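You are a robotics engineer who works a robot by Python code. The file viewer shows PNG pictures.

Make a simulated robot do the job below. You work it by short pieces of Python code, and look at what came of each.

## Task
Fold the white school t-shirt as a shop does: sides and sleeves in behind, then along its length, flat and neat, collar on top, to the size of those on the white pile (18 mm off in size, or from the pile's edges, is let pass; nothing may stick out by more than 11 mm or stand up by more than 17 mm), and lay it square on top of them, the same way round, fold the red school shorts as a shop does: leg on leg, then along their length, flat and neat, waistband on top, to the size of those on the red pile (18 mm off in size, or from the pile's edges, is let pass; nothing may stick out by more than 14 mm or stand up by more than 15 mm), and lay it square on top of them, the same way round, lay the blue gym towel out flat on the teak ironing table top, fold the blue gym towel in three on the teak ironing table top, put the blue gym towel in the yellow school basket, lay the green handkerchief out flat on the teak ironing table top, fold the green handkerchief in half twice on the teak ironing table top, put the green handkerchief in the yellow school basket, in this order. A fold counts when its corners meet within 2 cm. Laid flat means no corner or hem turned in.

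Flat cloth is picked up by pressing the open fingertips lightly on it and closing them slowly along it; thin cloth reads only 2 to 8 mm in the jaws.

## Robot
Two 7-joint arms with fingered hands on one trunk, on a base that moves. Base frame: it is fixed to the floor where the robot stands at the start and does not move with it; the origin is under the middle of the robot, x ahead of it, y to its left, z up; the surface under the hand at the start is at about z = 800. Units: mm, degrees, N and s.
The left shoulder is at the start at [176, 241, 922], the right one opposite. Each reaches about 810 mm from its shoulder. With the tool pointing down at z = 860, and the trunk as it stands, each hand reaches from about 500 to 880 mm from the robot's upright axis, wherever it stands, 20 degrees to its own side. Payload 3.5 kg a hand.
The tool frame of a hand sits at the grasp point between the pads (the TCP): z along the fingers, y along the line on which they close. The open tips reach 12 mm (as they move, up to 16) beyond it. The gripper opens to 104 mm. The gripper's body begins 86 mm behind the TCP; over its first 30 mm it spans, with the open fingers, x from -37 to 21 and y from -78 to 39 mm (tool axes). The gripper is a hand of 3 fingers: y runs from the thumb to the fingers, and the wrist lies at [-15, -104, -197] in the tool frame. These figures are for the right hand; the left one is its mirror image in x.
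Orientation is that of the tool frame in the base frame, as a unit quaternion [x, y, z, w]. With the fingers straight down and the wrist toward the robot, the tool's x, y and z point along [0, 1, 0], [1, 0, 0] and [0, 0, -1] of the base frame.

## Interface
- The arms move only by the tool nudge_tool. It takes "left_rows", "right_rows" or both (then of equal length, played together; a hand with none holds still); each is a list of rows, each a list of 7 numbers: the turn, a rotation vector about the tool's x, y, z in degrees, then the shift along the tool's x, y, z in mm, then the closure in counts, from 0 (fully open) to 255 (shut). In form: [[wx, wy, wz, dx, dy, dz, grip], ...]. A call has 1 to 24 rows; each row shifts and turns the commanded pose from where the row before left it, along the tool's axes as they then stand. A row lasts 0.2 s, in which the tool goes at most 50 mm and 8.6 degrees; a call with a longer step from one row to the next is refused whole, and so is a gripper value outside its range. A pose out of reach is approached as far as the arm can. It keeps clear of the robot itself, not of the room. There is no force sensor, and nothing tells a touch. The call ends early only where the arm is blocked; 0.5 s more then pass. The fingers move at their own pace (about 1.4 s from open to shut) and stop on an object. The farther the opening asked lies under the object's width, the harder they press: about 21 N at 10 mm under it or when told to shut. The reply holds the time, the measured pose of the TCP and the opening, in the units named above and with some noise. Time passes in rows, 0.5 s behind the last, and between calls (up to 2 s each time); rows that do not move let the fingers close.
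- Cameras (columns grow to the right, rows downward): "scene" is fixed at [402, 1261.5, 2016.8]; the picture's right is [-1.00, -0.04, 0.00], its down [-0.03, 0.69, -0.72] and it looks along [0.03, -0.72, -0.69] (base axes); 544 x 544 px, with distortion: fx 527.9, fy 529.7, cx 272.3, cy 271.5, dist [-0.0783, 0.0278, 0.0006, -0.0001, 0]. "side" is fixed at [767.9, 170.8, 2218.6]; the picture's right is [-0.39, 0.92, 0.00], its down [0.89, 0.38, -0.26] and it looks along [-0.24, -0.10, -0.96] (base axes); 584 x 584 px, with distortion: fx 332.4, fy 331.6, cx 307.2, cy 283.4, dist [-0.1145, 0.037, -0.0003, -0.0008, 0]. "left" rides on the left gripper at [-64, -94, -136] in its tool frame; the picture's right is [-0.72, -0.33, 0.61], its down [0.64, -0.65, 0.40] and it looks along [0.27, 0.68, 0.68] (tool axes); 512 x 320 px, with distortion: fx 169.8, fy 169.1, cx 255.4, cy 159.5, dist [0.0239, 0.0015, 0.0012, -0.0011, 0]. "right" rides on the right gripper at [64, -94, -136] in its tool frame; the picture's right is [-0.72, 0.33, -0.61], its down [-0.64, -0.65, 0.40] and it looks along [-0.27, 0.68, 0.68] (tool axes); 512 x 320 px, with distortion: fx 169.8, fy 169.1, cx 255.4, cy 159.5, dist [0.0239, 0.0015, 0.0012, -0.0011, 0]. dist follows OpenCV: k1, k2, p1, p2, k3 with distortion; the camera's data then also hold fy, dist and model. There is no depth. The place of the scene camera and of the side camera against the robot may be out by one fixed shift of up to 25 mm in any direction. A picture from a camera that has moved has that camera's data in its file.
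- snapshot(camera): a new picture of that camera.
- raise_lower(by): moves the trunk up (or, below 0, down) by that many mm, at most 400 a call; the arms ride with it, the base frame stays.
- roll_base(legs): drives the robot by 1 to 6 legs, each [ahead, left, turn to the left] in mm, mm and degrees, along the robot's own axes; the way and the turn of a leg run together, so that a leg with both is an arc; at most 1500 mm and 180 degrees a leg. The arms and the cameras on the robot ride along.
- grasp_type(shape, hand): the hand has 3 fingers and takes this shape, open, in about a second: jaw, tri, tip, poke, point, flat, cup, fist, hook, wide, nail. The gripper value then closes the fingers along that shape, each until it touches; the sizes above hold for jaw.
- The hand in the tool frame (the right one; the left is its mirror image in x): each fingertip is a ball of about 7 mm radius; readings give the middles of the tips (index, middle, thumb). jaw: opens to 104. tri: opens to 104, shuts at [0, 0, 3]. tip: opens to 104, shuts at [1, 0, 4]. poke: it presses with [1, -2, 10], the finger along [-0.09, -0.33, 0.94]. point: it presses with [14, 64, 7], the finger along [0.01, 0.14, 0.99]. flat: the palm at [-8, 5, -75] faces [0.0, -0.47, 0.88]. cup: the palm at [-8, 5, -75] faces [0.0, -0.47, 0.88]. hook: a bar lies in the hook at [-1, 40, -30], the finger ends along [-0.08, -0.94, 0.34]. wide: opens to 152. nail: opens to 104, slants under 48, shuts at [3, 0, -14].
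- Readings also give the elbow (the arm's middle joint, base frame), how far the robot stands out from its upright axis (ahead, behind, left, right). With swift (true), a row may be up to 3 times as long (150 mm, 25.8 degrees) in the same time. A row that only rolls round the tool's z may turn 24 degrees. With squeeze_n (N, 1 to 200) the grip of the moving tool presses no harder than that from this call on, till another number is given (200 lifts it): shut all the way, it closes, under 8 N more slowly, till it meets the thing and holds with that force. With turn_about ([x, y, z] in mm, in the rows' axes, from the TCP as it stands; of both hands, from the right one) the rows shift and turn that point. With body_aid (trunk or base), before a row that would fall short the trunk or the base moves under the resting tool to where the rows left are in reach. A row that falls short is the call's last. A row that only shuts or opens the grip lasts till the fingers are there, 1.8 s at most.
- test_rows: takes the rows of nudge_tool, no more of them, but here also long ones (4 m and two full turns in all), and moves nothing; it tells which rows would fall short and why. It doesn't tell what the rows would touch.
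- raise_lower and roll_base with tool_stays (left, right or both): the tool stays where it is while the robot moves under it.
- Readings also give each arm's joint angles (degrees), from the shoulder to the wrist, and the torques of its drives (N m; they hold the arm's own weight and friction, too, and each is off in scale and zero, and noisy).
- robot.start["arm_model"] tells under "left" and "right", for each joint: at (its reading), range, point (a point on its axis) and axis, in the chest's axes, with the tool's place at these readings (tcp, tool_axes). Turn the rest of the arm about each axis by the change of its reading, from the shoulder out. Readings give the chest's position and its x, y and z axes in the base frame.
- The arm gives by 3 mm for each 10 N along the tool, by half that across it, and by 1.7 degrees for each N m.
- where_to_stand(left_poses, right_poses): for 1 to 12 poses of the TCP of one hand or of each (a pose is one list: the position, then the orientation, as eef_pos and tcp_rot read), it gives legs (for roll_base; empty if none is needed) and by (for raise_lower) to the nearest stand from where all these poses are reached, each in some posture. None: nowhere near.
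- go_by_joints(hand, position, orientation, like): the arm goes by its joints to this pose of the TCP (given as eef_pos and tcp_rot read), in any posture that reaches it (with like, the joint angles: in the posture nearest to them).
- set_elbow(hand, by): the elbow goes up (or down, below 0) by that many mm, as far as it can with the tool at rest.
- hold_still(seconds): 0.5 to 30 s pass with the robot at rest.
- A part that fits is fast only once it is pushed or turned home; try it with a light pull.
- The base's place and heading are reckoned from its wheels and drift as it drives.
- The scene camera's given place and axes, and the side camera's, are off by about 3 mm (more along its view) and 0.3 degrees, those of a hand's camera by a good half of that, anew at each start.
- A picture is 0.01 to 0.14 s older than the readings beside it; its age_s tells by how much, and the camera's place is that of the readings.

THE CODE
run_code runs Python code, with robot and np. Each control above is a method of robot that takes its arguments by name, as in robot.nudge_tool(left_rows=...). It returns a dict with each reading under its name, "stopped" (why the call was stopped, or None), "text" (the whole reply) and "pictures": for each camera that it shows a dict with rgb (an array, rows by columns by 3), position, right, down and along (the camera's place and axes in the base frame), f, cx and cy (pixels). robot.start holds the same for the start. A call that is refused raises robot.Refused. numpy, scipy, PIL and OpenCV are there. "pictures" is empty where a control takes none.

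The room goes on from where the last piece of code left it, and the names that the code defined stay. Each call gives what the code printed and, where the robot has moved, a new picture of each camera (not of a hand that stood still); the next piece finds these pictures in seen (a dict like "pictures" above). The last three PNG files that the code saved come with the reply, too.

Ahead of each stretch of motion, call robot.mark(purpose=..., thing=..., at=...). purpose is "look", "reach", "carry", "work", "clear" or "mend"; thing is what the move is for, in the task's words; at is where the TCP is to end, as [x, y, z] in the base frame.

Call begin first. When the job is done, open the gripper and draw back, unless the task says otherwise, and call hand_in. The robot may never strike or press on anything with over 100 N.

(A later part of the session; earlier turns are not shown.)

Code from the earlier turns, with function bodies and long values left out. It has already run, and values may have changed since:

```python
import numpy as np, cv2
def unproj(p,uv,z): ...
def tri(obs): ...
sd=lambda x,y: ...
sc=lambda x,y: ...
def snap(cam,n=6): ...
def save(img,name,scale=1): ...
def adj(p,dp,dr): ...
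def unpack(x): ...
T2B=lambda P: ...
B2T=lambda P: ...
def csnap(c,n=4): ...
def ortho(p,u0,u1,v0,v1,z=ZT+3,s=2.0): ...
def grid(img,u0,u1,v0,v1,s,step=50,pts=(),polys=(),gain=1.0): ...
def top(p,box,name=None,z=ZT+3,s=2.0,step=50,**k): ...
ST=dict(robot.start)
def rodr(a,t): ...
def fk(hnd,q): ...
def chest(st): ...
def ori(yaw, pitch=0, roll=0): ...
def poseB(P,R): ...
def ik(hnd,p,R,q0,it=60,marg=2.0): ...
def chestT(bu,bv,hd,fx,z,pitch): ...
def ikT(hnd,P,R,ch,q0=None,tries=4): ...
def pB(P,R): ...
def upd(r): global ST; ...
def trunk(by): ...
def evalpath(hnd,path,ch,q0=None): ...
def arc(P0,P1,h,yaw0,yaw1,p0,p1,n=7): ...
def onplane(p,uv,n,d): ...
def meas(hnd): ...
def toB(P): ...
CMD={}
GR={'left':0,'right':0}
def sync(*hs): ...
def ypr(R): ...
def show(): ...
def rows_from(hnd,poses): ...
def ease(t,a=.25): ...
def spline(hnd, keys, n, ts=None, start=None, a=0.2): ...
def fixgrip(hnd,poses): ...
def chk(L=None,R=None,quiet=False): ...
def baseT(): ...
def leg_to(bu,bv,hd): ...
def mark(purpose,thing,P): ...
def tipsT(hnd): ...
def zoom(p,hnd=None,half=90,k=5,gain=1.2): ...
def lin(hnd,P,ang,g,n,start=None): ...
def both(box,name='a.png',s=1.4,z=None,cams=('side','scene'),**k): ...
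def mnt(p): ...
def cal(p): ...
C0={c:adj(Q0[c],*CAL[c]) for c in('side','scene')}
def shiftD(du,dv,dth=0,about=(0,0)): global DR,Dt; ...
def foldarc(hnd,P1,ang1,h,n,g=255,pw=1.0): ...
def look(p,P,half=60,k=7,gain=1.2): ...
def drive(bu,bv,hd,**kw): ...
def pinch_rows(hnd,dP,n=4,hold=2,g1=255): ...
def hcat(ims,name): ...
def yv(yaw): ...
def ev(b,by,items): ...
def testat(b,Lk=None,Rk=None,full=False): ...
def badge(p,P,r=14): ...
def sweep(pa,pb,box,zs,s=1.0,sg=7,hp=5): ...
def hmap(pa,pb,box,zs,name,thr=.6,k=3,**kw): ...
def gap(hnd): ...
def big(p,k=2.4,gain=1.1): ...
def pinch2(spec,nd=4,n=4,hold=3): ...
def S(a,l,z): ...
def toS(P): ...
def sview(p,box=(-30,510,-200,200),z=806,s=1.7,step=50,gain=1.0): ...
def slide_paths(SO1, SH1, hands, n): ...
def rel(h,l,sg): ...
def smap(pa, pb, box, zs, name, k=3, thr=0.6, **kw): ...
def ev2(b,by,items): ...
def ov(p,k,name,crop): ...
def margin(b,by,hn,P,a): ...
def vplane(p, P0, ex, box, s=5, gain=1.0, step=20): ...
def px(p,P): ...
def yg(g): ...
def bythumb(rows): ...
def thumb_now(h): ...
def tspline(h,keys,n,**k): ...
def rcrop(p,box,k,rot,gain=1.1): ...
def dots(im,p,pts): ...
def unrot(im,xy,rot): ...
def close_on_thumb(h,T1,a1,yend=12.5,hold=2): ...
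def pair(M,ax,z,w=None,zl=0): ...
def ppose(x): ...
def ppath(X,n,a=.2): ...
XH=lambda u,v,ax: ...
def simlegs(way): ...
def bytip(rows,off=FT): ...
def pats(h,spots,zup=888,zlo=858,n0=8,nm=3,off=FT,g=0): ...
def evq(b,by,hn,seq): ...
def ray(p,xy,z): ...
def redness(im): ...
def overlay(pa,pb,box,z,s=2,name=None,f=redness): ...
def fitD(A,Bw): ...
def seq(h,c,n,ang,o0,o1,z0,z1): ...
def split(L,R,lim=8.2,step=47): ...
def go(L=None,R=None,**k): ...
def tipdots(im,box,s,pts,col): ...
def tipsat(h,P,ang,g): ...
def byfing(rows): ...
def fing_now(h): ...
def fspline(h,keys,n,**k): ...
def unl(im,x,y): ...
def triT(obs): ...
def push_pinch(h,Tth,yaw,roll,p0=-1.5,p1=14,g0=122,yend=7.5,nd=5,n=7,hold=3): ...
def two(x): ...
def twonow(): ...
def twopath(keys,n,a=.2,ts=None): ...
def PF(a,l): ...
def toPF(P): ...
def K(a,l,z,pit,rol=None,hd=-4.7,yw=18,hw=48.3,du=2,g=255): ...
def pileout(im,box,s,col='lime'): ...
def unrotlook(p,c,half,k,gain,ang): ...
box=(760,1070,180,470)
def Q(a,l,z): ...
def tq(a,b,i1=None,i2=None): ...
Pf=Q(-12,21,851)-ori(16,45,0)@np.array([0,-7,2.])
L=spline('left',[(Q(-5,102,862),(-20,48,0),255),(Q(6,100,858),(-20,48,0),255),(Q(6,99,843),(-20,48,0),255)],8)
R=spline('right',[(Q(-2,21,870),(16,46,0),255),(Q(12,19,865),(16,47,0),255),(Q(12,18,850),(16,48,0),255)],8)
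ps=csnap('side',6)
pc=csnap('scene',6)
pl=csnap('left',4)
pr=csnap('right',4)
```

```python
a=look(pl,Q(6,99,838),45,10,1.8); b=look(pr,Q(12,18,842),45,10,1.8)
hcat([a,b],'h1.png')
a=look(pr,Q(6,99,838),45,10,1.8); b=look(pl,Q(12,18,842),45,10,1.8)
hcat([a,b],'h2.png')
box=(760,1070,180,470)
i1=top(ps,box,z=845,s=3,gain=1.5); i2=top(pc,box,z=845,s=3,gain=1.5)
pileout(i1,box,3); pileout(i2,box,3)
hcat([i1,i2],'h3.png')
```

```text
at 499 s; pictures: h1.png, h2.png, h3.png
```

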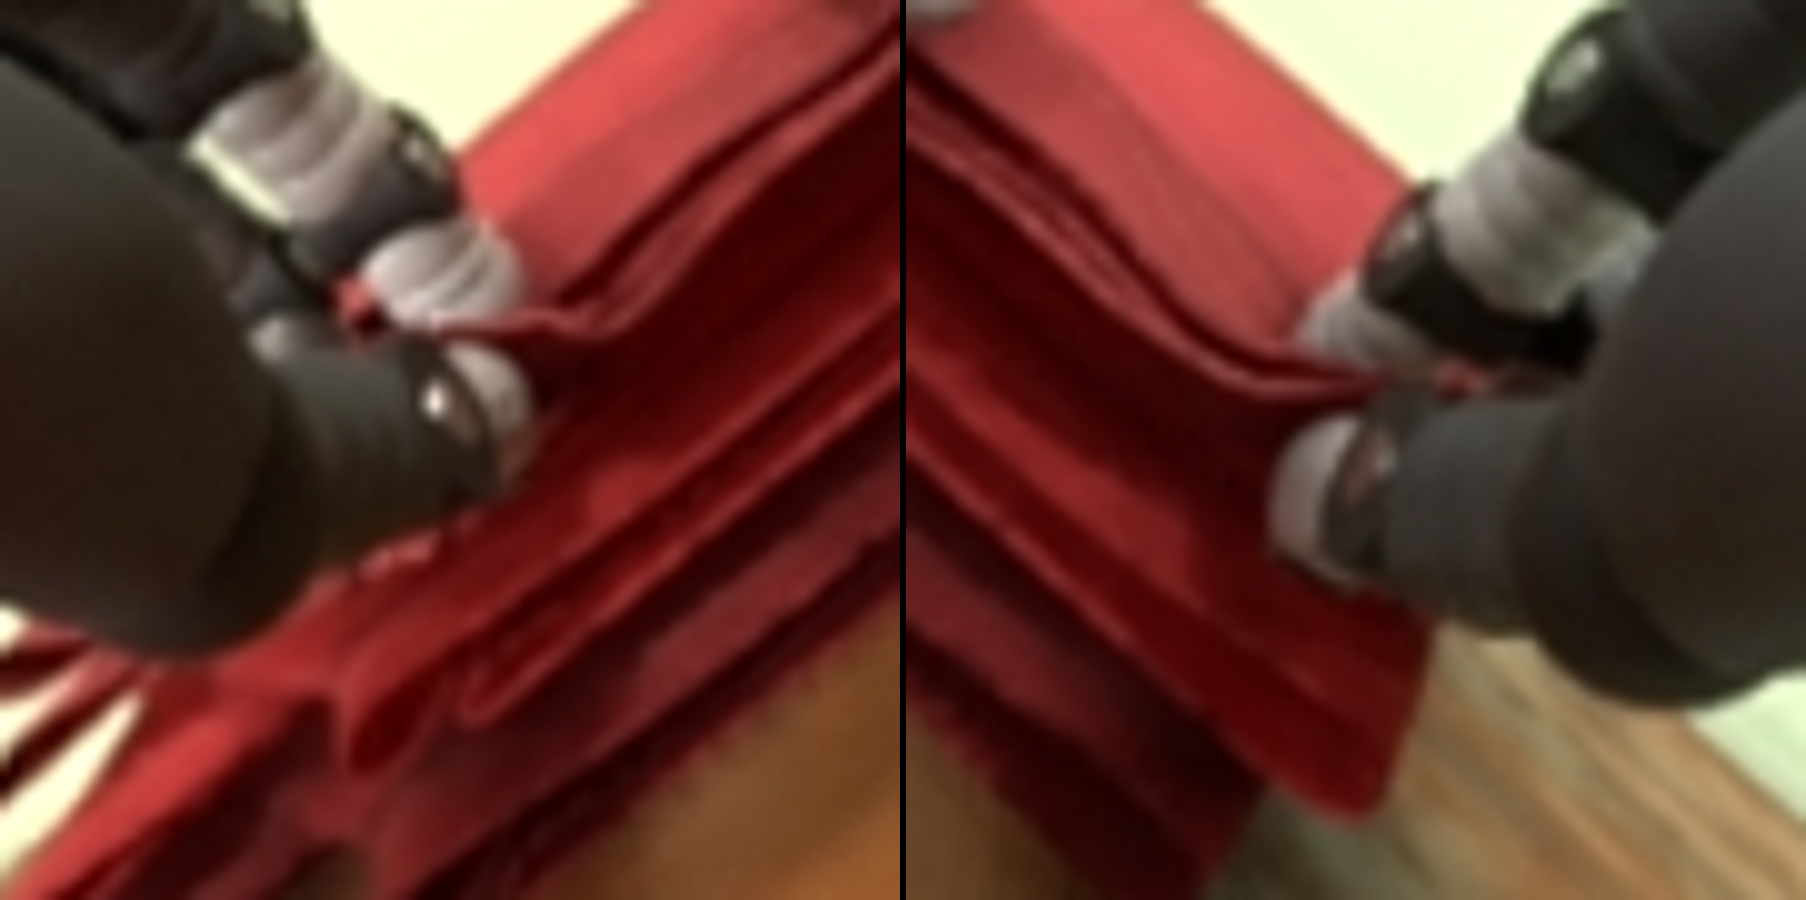

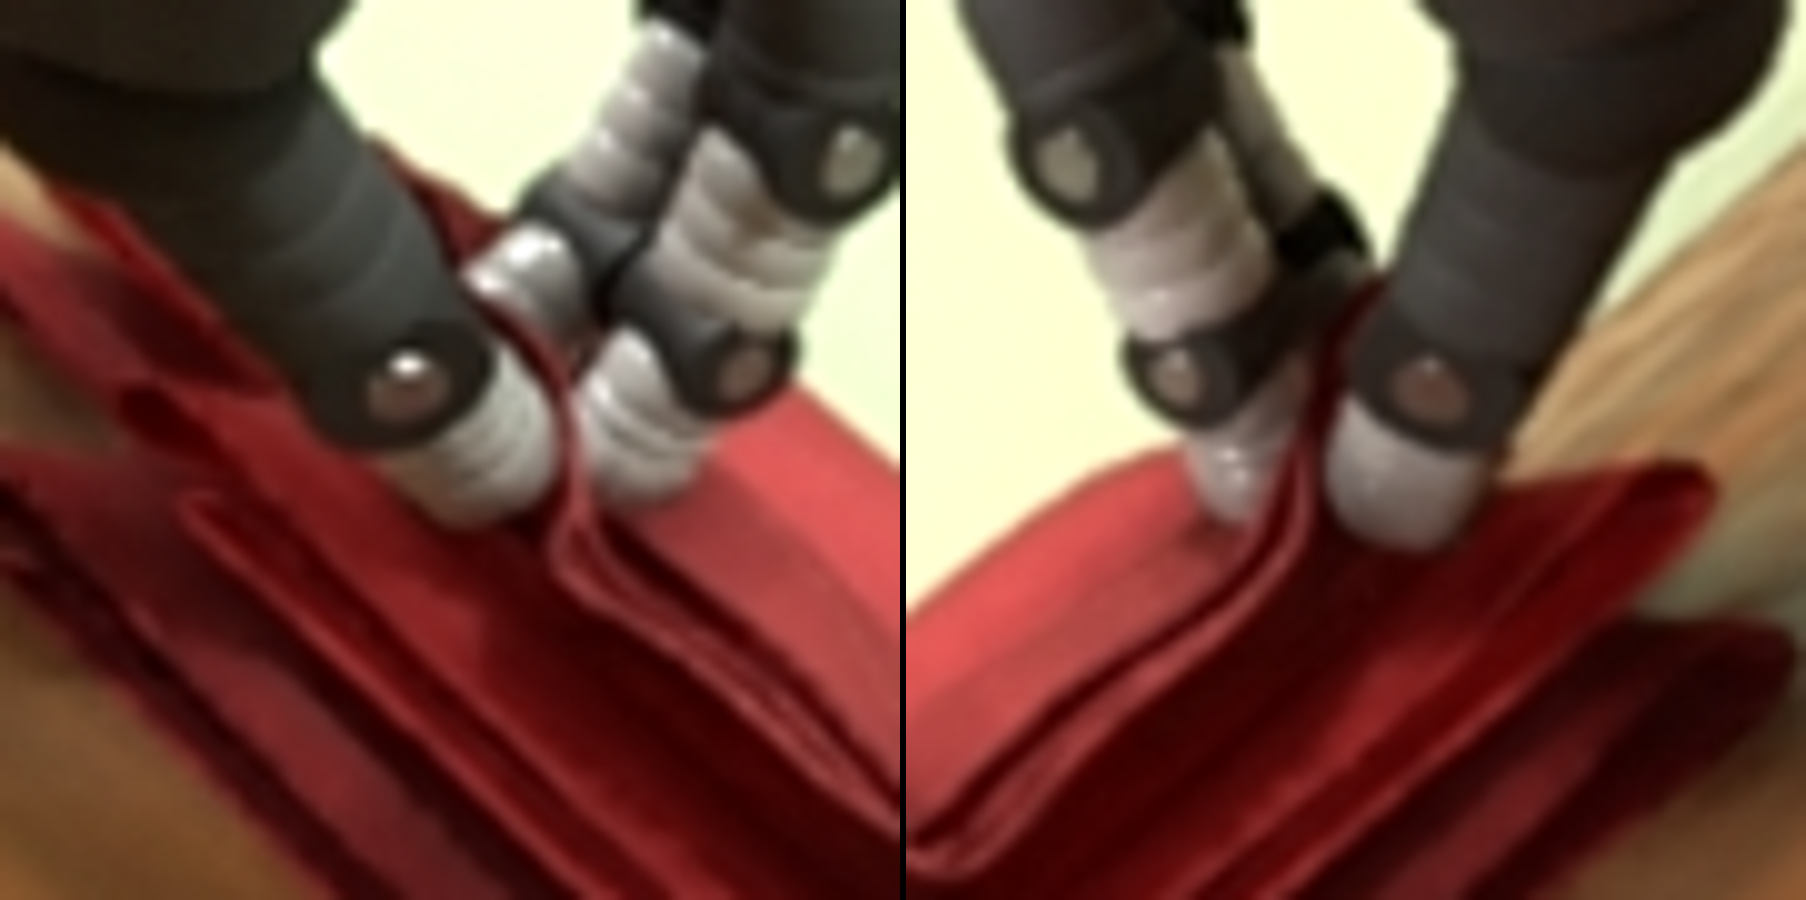

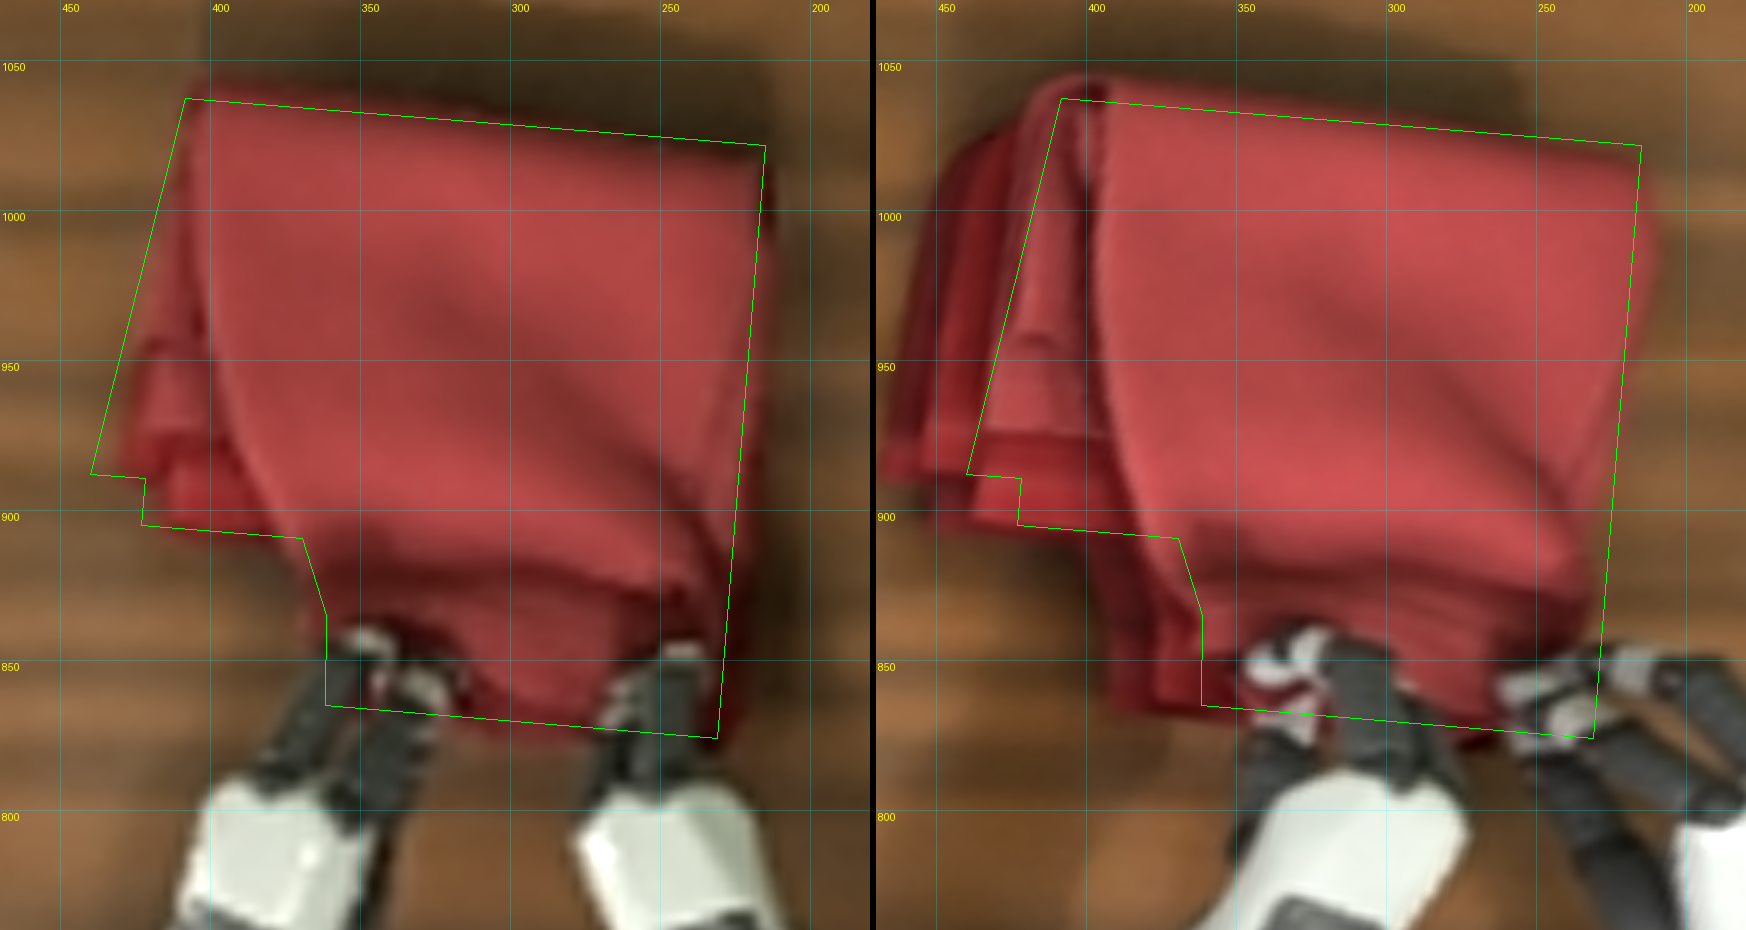

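```python
TL=thumb_now('left'); TR=thumb_now('right')
print(toPF(TL[:2]) if True else '', toPF(TR[:2]), TL, TR)
ea=np.array(Q(1,0,0))-np.array(Q(0,0,0)); el=np.array(Q(0,1,0))-np.array(Q(0,0,0)); ez=np.array([0,0,1.])
aL=ypr(CMD['left'][1]); aR=ypr(CMD['right'][1])
L1=tspline('left',[(TL+3*ez+1*el,aL,195)],3)
R1=tspline('right',[(TR-1*ea-2*el,aR,195)],3)
L2=bythumb(spline('left',[(TL+2*ez-12*ea+9*el,aL,190),(TL+2*ez-45*ea+25*el,aL,180)],6,start=(TL+3*ez+1*el,aL,195)))
R2=bythumb(spline('right',[(TR-14*ea-9*el,aR,190),(TR+2*ez-50*ea-22*el,aR,180)],6,start=(TR-1*ea-2*el,aR,195)))
L=L1+[L1[-1]]+L2; R=R1+[R1[-1]]+R2
chk(L,R)
mark('clear','red school shorts',R[-1][0])
go(L,R); show(); print(ST['left_elbow'],ST['right_elbow'])
ps=csnap('side',6); pc=csnap('scene',6); pl=csnap('left',4); pr=csnap('right',4)
hcat([look(pl,Q(20,70,838),70,6,1.8),look(pr,Q(20,70,838),70,6,1.8)],'h1.png')
i1=top(ps,box,z=840,s=3,gain=1.5); i2=top(pc,box,z=840,s=3,gain=1.5)
pileout(i1,box,3); pileout(i2,box,3)
hcat([i1,i2],'h3.png')
```

```text
[ 2.98709844 99.8242366 ] [ 9.07803732 16.89588231] [835.15650306 330.24380791 835.04744958] [834.43193479 247.09522715 842.04744958]
left 10 max turn 0.0 max step 10.3
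right 10 max turn 0.0 max step 10.7
every row is in reach
left fingertips at the last pose, as now bent (base frame): [[676.0, 555.0, 859.0], [673.0, 573.0, 857.0], [665.0, 561.0, 851.0]]
right fingertips at the last pose, as now bent (base frame): [[691.0, 451.0, 861.0], [700.0, 434.0, 859.0], [686.0, 441.0, 852.0]]
left P [803.2 355.5 854.2] ypr [-20.1  48.    0. ] w 32.7 meas-cmd [-1.2  1.1 -1.6] tips [[-6.7, 22.1, 4.3], [10.9, 22.8, 3.7], [0.0, -24.2, 3.1]] tipz [860.8 861.7 827.1]
     q [88.0, 36.3, -91.4, 112.7, -16.9, -61.6, 93.8] tau [11.12, 0.31, 6.43, 1.57, -0.85, -0.05, 0.08]
right P [794.  234.7 863.3] ypr [16.2 47.6  0.2] w 30.4 meas-cmd [-1.2  1.8  0.5] tips [[5.9, 22.8, 3.9], [-11.7, 22.1, 4.3], [-0.3, -23.0, 3.1]] tipz [870.5 869.7 837.2]
     q [92.6, 39.6, -94.6, 113.4, -15.3, -54.5, 96.5] tau [17.64, -0.51, 4.31, 1.69, -0.55, -0.26, 0.15]
[317.3, 836.5, 946.1] [473.8, 44.5, 968.0]
at 502 s; pictures: scene, right, left, side, h1.png, h3.png
```

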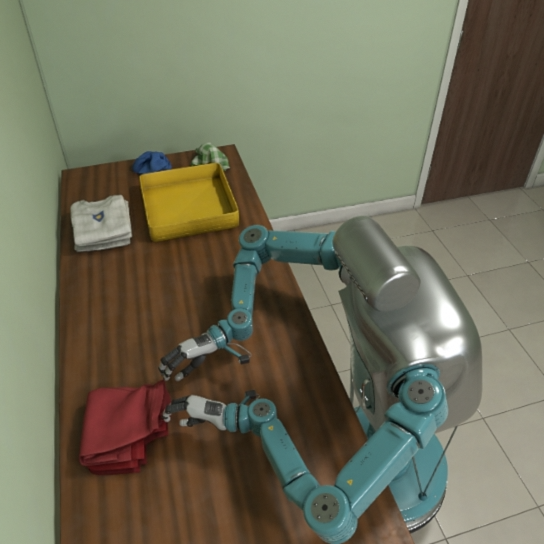

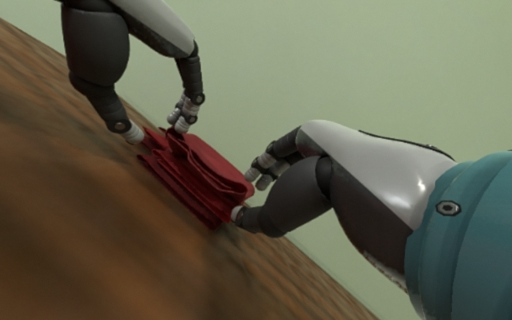

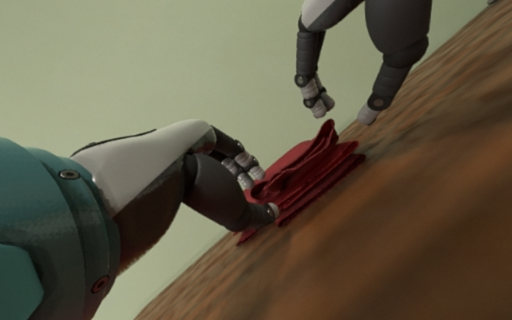

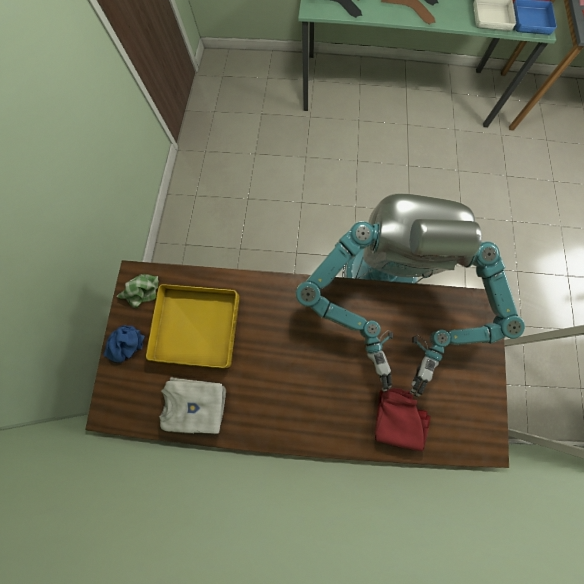

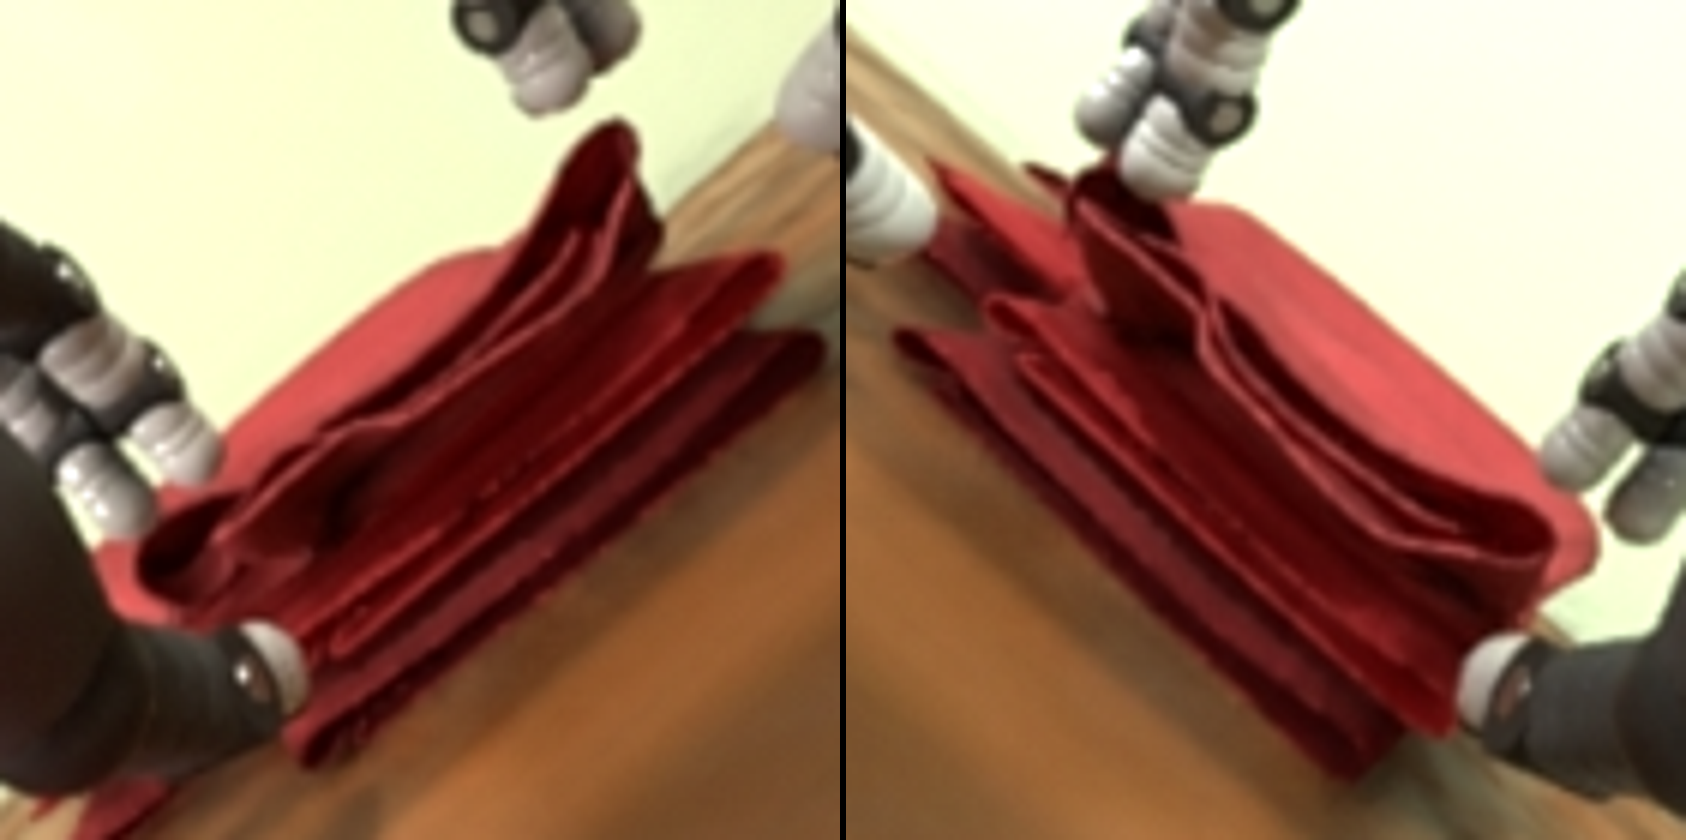

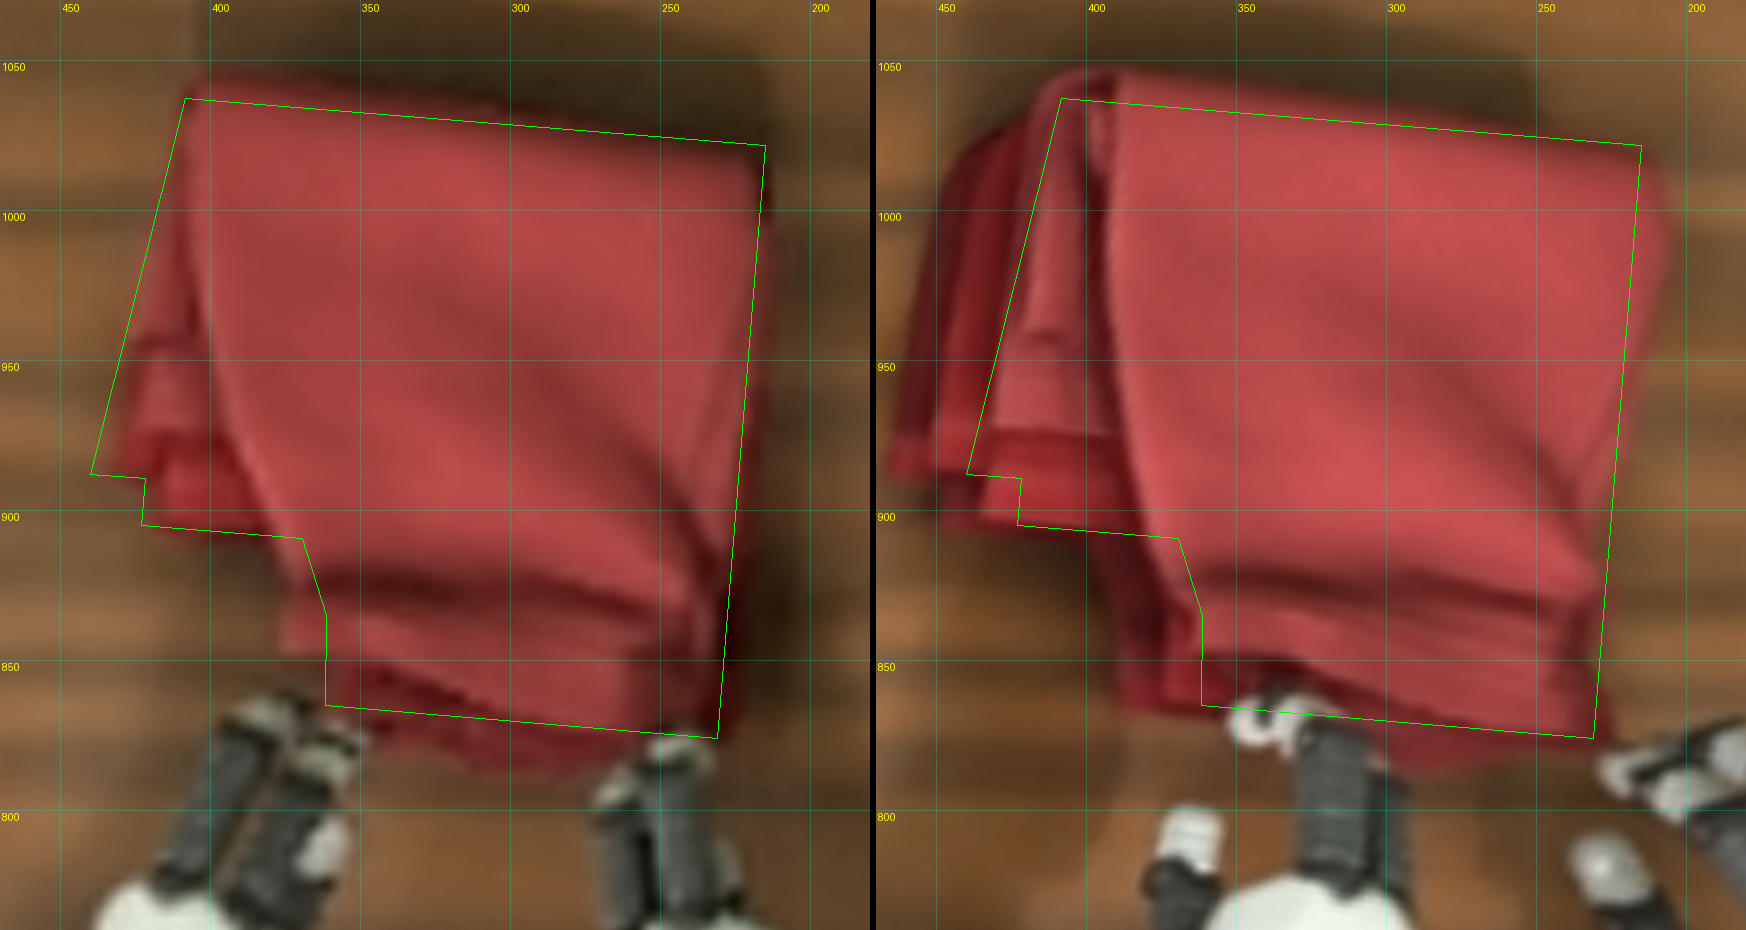

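```python
A=look(pl,Q(20,70,838),70,6,1.8); B=look(pr,Q(20,70,838),70,6,1.8)
W=A.size[0]+6
def t2(xa,ya,xb,yb):
    P,res=triT([(pl,unl(A,xa,ya)),(pr,unl(B,xb-W,yb))]); return np.r_[toPF(P[:2]),P[2]].round(1),np.round(res,1)
for nm,c in dict(innerL=(215,542,1080,205),kink=(375,424,1207,300),pileR=(783,262,1450,735),pileR2=(826,345,1352,780),pileL=(333,652,1020,358),pileL2=(305,768,895,340),creaseTop=(622,120,1552,530),innerR=(630,190,1470,552)).items():
    print(nm,t2(*c))
```

```text
innerL (array([-11.9, 118.8, 852.3]), array([0.1, 0.1]))
kink (array([-20.3,  82.9, 853.3]), array([2.8, 2.8]))
pileR (array([  7.8,  -4.7, 818.2]), array([0.3, 0.3]))
pileR2 (array([ -1.1,   4.5, 802.6]), array([0.8, 0.8]))
pileL (array([  6. , 116.4, 817.4]), array([0.7, 0.7]))
pileL2 (array([ -1.1, 134.8, 805.8]), array([0.8, 0.8]))
creaseTop (array([ -5.1,   6.3, 863.2]), array([1.1, 1.1]))
innerR (array([ -8.5,  15.6, 851.2]), array([0., 0.]))
at 502 s; pictures: none, as the robot has not moved
```

```python
ps=csnap('side',16); pc=csnap('scene',16)
a=look(pc,Q(100,130,835),56,14,1.9); a.save('h1.png')
b=look(ps,Q(100,100,840),36,20,1.7); b.save('h2.png')
print(B2T(pl['position']),B2T(pr['position']),B2T(pc['position']),B2T(ps['position']))
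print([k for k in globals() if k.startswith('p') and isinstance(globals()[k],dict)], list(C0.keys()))
```

```text
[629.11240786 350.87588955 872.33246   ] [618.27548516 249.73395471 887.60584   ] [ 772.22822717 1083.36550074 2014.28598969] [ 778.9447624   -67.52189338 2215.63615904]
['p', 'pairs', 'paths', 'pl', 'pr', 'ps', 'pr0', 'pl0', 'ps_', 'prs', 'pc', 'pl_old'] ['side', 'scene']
at 502 s; pictures: h1.png, h2.png
```

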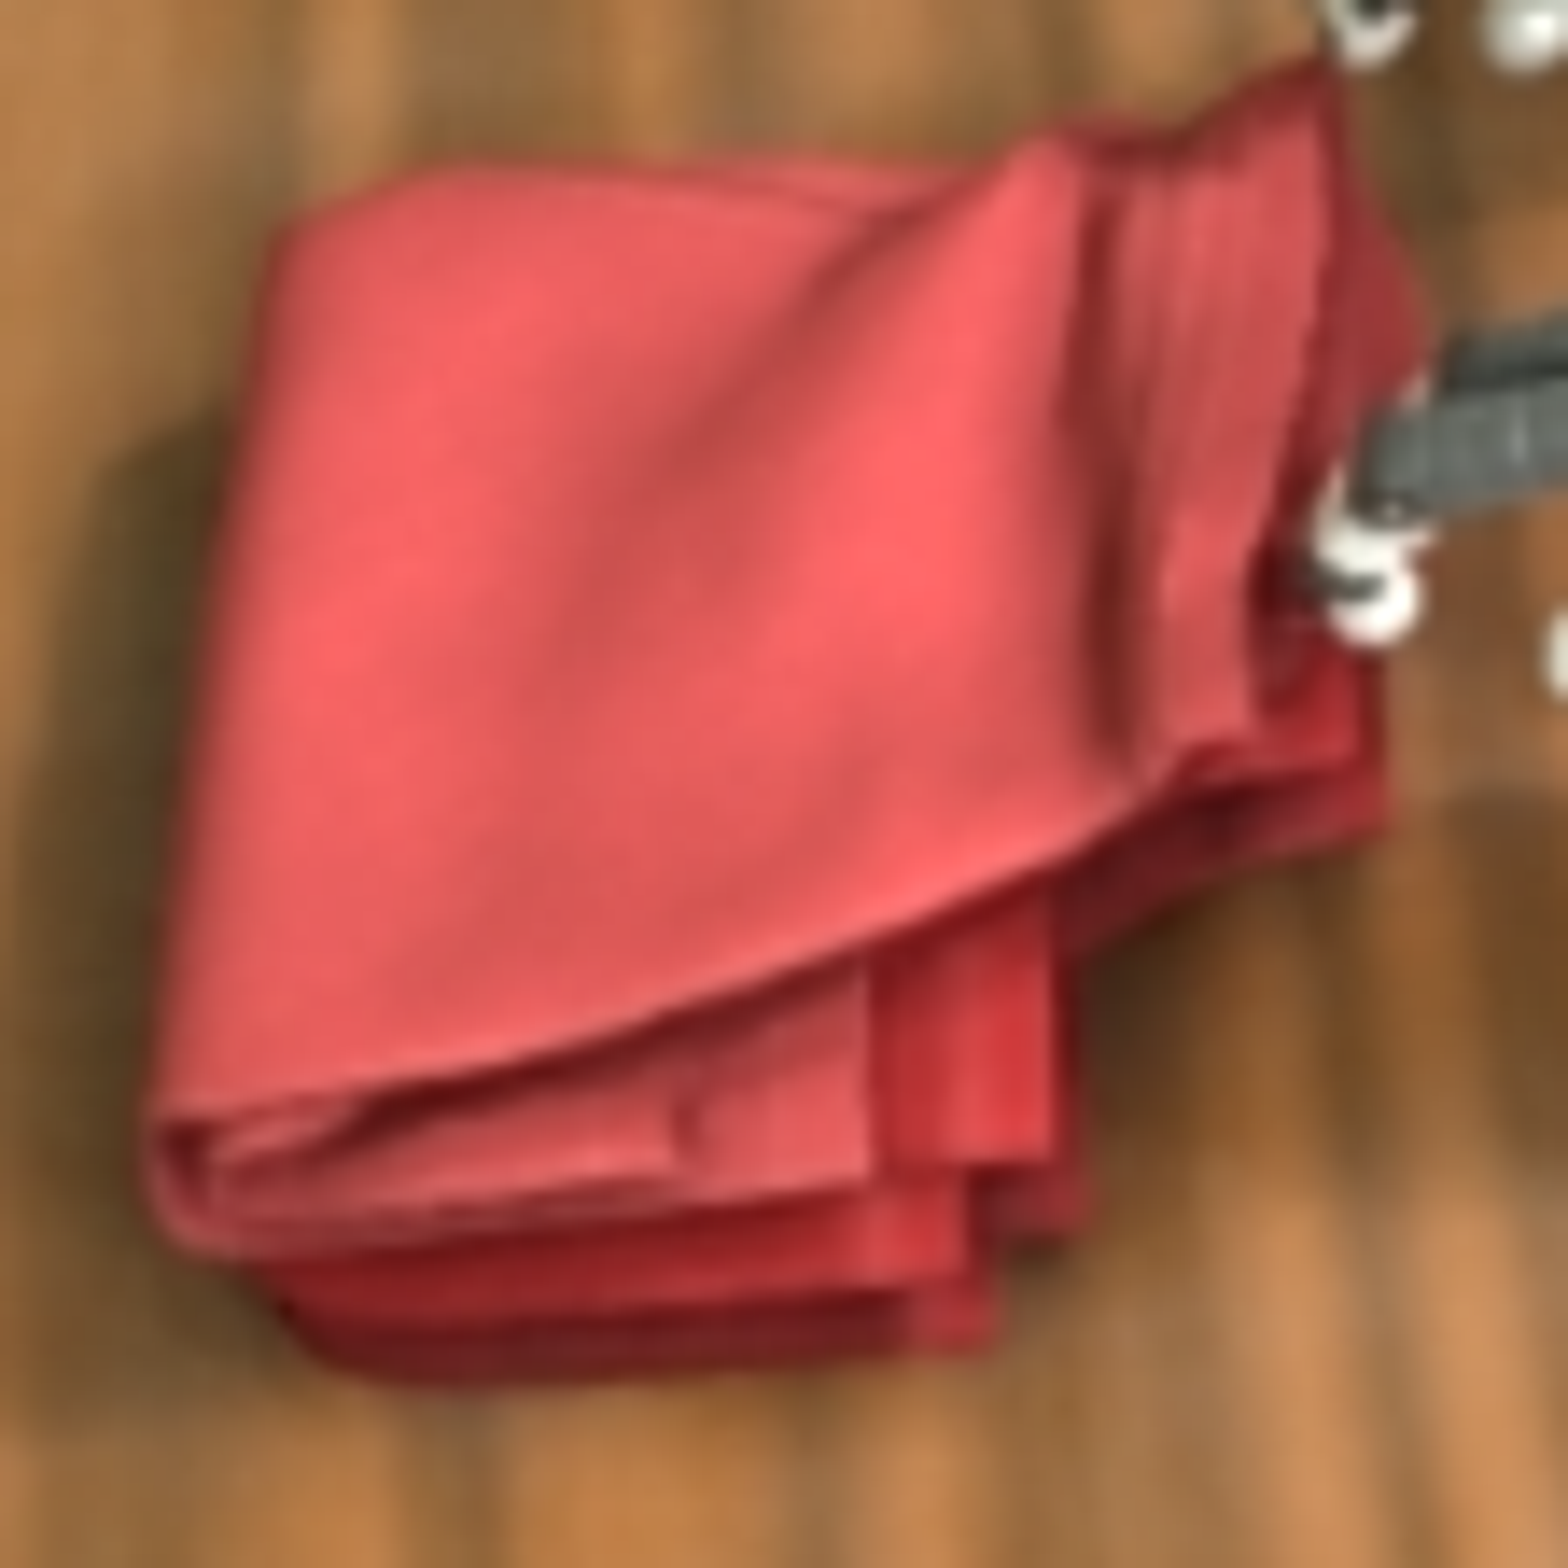

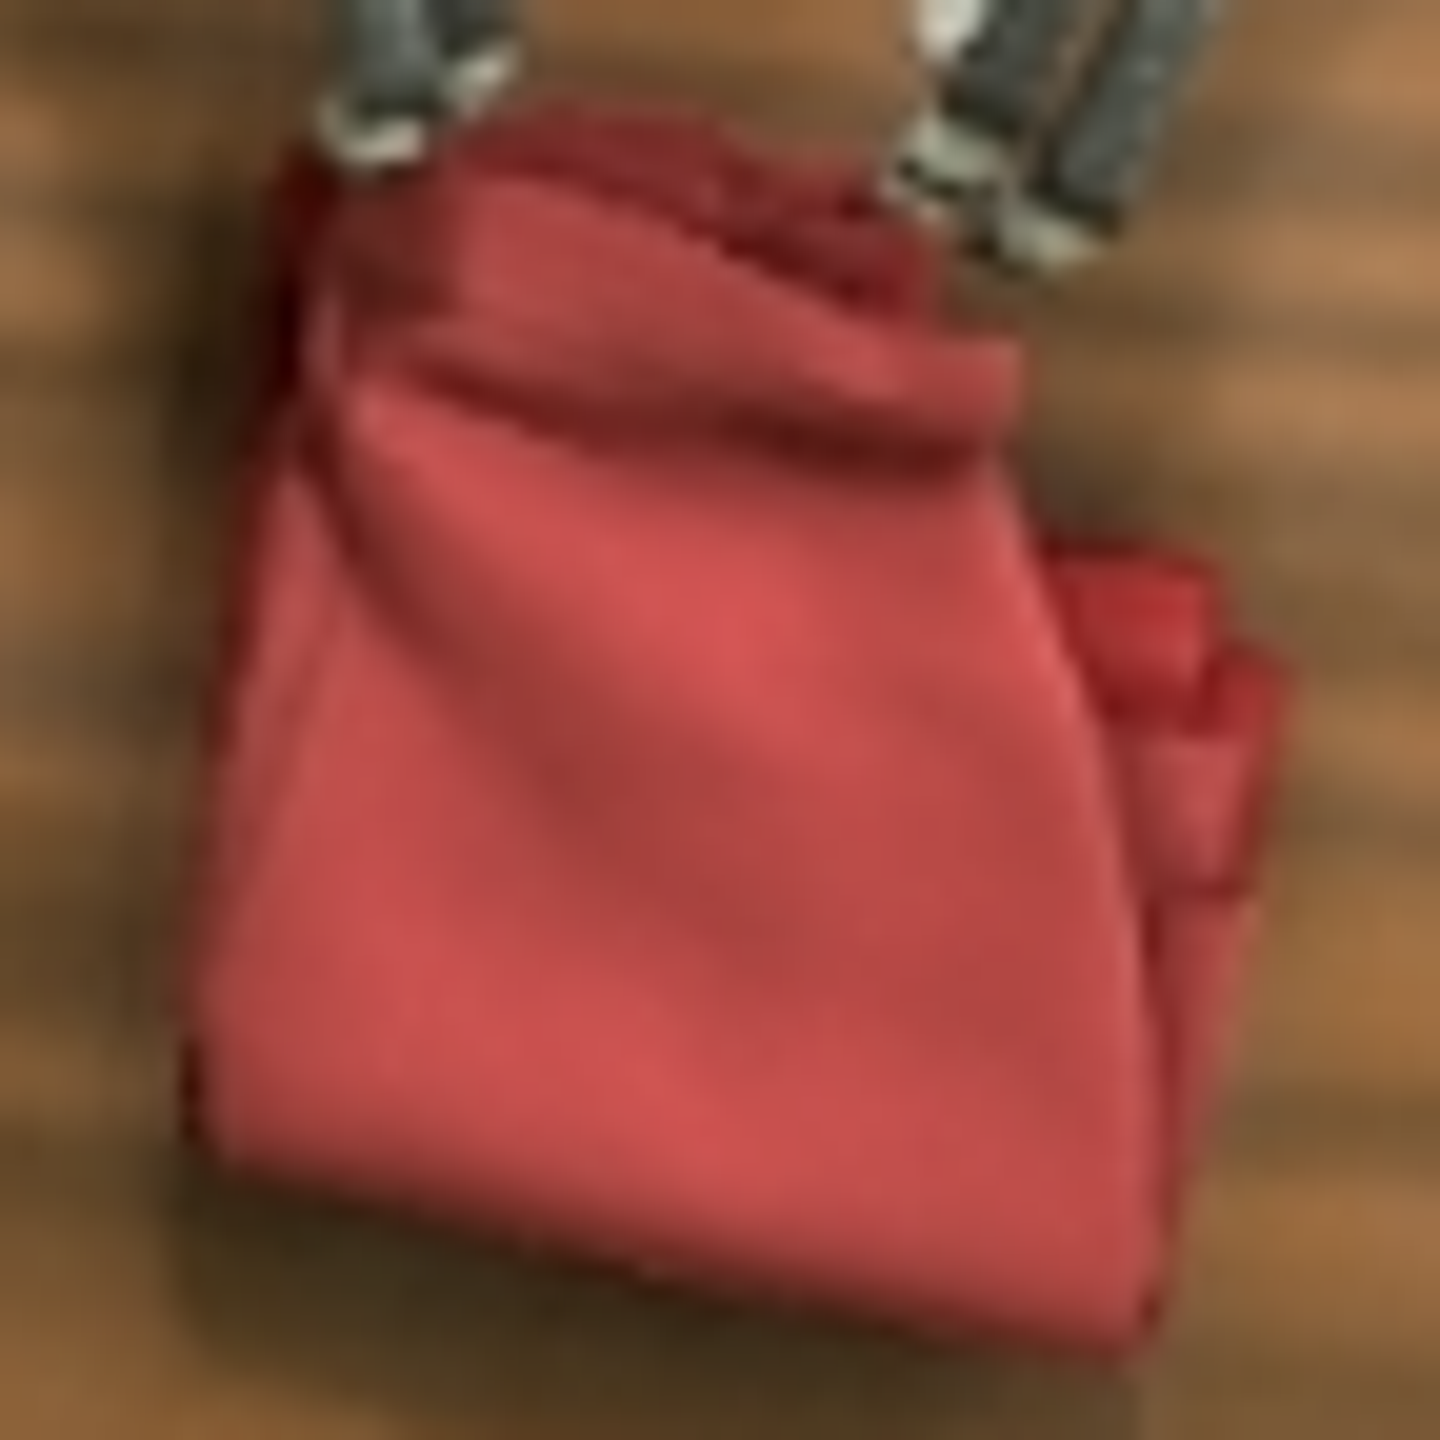

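```python
a=look(pc,Q(100,130,835),56,14,1.9); b=look(ps,Q(100,100,840),36,20,1.7)
def t3(xa,ya,xb,yb):
    P,res=triT([(pc,unl(a,xa,ya)),(ps,unl(b,xb,yb))]); return np.r_[toPF(P[:2]),P[2]].round(1),np.round(res,1)
for nm,c in dict(Ileg=(680,1165,1252,897),Oleg=(870,1185,1250,738),pileHem=(1052,1160,1218,556),pileHem2=(968,1282,1292,665),OtopL=(1252,738,1022,345),foldL=(155,1115,1150,1355),humpR=(1040,140,350,390)).items():
    print(nm,t3(*c))
# edge heights from hand cams given a(l)
def zedge(p,im,pts,al):
    out=[]
    for x,y in pts:
        o=np.array(B2T(p['position']),float).ravel(); xy=unl(im,x,y); q=np.r_[np.array(ray(p,xy,o[2]-20)).ravel()[:2],o[2]-20]
        ts=np.linspace(0,4,4000); X=o+ts[:,None]*(q-o); A_=np.array([toPF(x_[:2]) for x_ in X]); e=A_[:,0]-np.interp(A_[:,1],*al)
        i=np.argmin(abs(e)); out.append(np.r_[A_[i],X[i,2]].round(1))
    return np.array(out)
ali=([10,28,45,77,88,120],[-8,-12,-18,-19,-11,-11]); alo=([6,28,62,103,143],[-5,-4,3,16,17])
print(zedge(pr,B,[(x-W,y) for x,y in [(1205,300),(1200,345),(1250,395),(1300,445),(1350,505),(1390,545),(1440,548)]],ali))
print(zedge(pr,B,[(x-W,y) for x,y in [(1240,330),(1290,385),(1340,428),(1400,465),(1470,492),(1520,495)]],alo))
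```

```text
Ileg (array([116.8, 202.8, 845.9]), array([1.1, 1.1]))
Oleg (array([ 87.7, 204.6, 831.7]), array([1., 1.]))
pileHem (array([ 56.4, 199.1, 820. ]), array([3.4, 3.4]))
pileHem2 (array([ 73.8, 217.4, 816.7]), array([1.4, 1.4]))
OtopL (array([ 17. , 143.6, 852.5]), array([0.7, 0.7]))
foldL (array([202.1, 185.9, 860.6]), array([0.2, 0.2]))
humpR (array([ 47.3,  11.1, 852.5]), array([3.3, 3.3]))
[[-11.6  87.1 854.4]
 [-17.1  79.5 848.4]
 [-18.6  65.3 847.9]
 [-18.2  52.  847. ]
 [-15.5  38.  844.3]
 [-12.   27.8 842.9]
 [-10.3  20.3 848.3]]
[[ 10.8  86.6 850.7]
 [  5.   68.3 850. ]
 [  1.2  53.2 850.8]
 [ -1.9  38.2 853.7]
 [ -4.2  23.7 859.2]
 [ -4.5  15.7 865.3]]
at 502 s; pictures: none, as the robot has not moved
```

```python
aL2=(-28,46,0)
L=tspline('left',[(np.array(Q(-38,150,866)),(-22,47,0),215),(np.array(Q(50,200,884)),(-26,46,0),255),(np.array(Q(128,192,872)),aL2,255),(np.array(Q(136,191,858)),aL2,255)],14)
aR2=(8,50,0)
R=spline('right',[(np.array(Q(-44,20,860)),(14,48,0),215),(np.array(Q(-44,50,853)),(10,50,0),255),(np.array(Q(-36,58,850)),aR2,255)],14)
chk(L,R)
```

```text
left 14 max turn 1.1 max step 24.0
right 14 max turn 1.0 max step 6.5
every row is in reach
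left fingertips at the last pose, as now bent (base frame): [[837.0, 652.0, 878.0], [841.0, 669.0, 879.0], [806.0, 665.0, 846.0]]
right fingertips at the last pose, as now bent (base frame): [[686.0, 513.0, 864.0], [693.0, 497.0, 864.0], [661.0, 495.0, 831.0]]
at 502 s; pictures: scene, side
```

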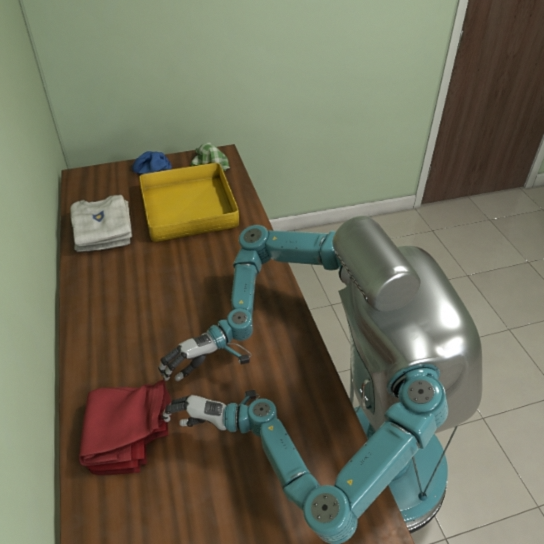

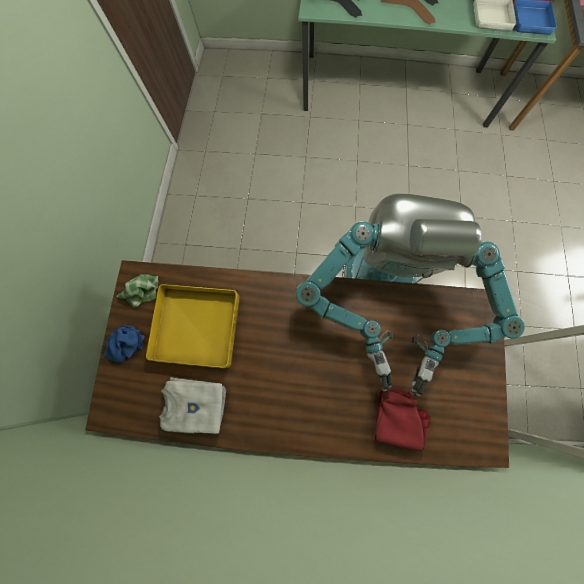

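```python
mark('mend','red school shorts',L[-1][0])
go(L,R); show(); print(ST['left_elbow'],ST['right_elbow'])
ps=csnap('side',8); pc=csnap('scene',8); pl=csnap('left',4); pr=csnap('right',4)
hcat([look(pl,Q(110,170,838),70,6,1.8),look(pr,Q(0,70,845),60,7,1.8)],'h1.png')
i1=top(ps,box,z=840,s=3,gain=1.5); i2=top(pc,box,z=840,s=3,gain=1.5)
pileout(i1,box,3); pileout(i2,box,3)
hcat([i1,i2],'h3.png')
```

```text
left P [975.9 408.7 866.4] ypr [-27.9  46.3   0.1] w 0.0 meas-cmd [-2.3  0.   0.6] tips [[-5.6, 2.0, 4.5], [11.0, 1.8, 2.7], [1.2, -2.5, 2.3]] tipz [857.7 858.9 856. ]
     q [92.7, 28.7, -84.0, 63.6, -9.8, -11.3, 90.1] tau [13.66, 0.59, 6.13, 0.54, -0.23, 0.07, 0.1]
right P [792.5 294.1 850.7] ypr [ 8.  49.9  0.2] w 0.0 meas-cmd [-0.3  2.4  0.7] tips [[4.6, 4.3, 5.4], [-9.5, 2.7, 2.8], [-0.8, -2.1, 1.6]] tipz [843.5 843.9 841.1]
     q [87.8, 24.1, -93.9, 107.9, -19.1, -72.8, 95.0] tau [17.55, -0.45, 3.98, 2.54, -0.72, -0.12, 0.24]
[347.8, 804.4, 966.1] [485.5, 121.1, 935.3]
at 506 s; pictures: scene, right, left, side, h1.png, h3.png
```

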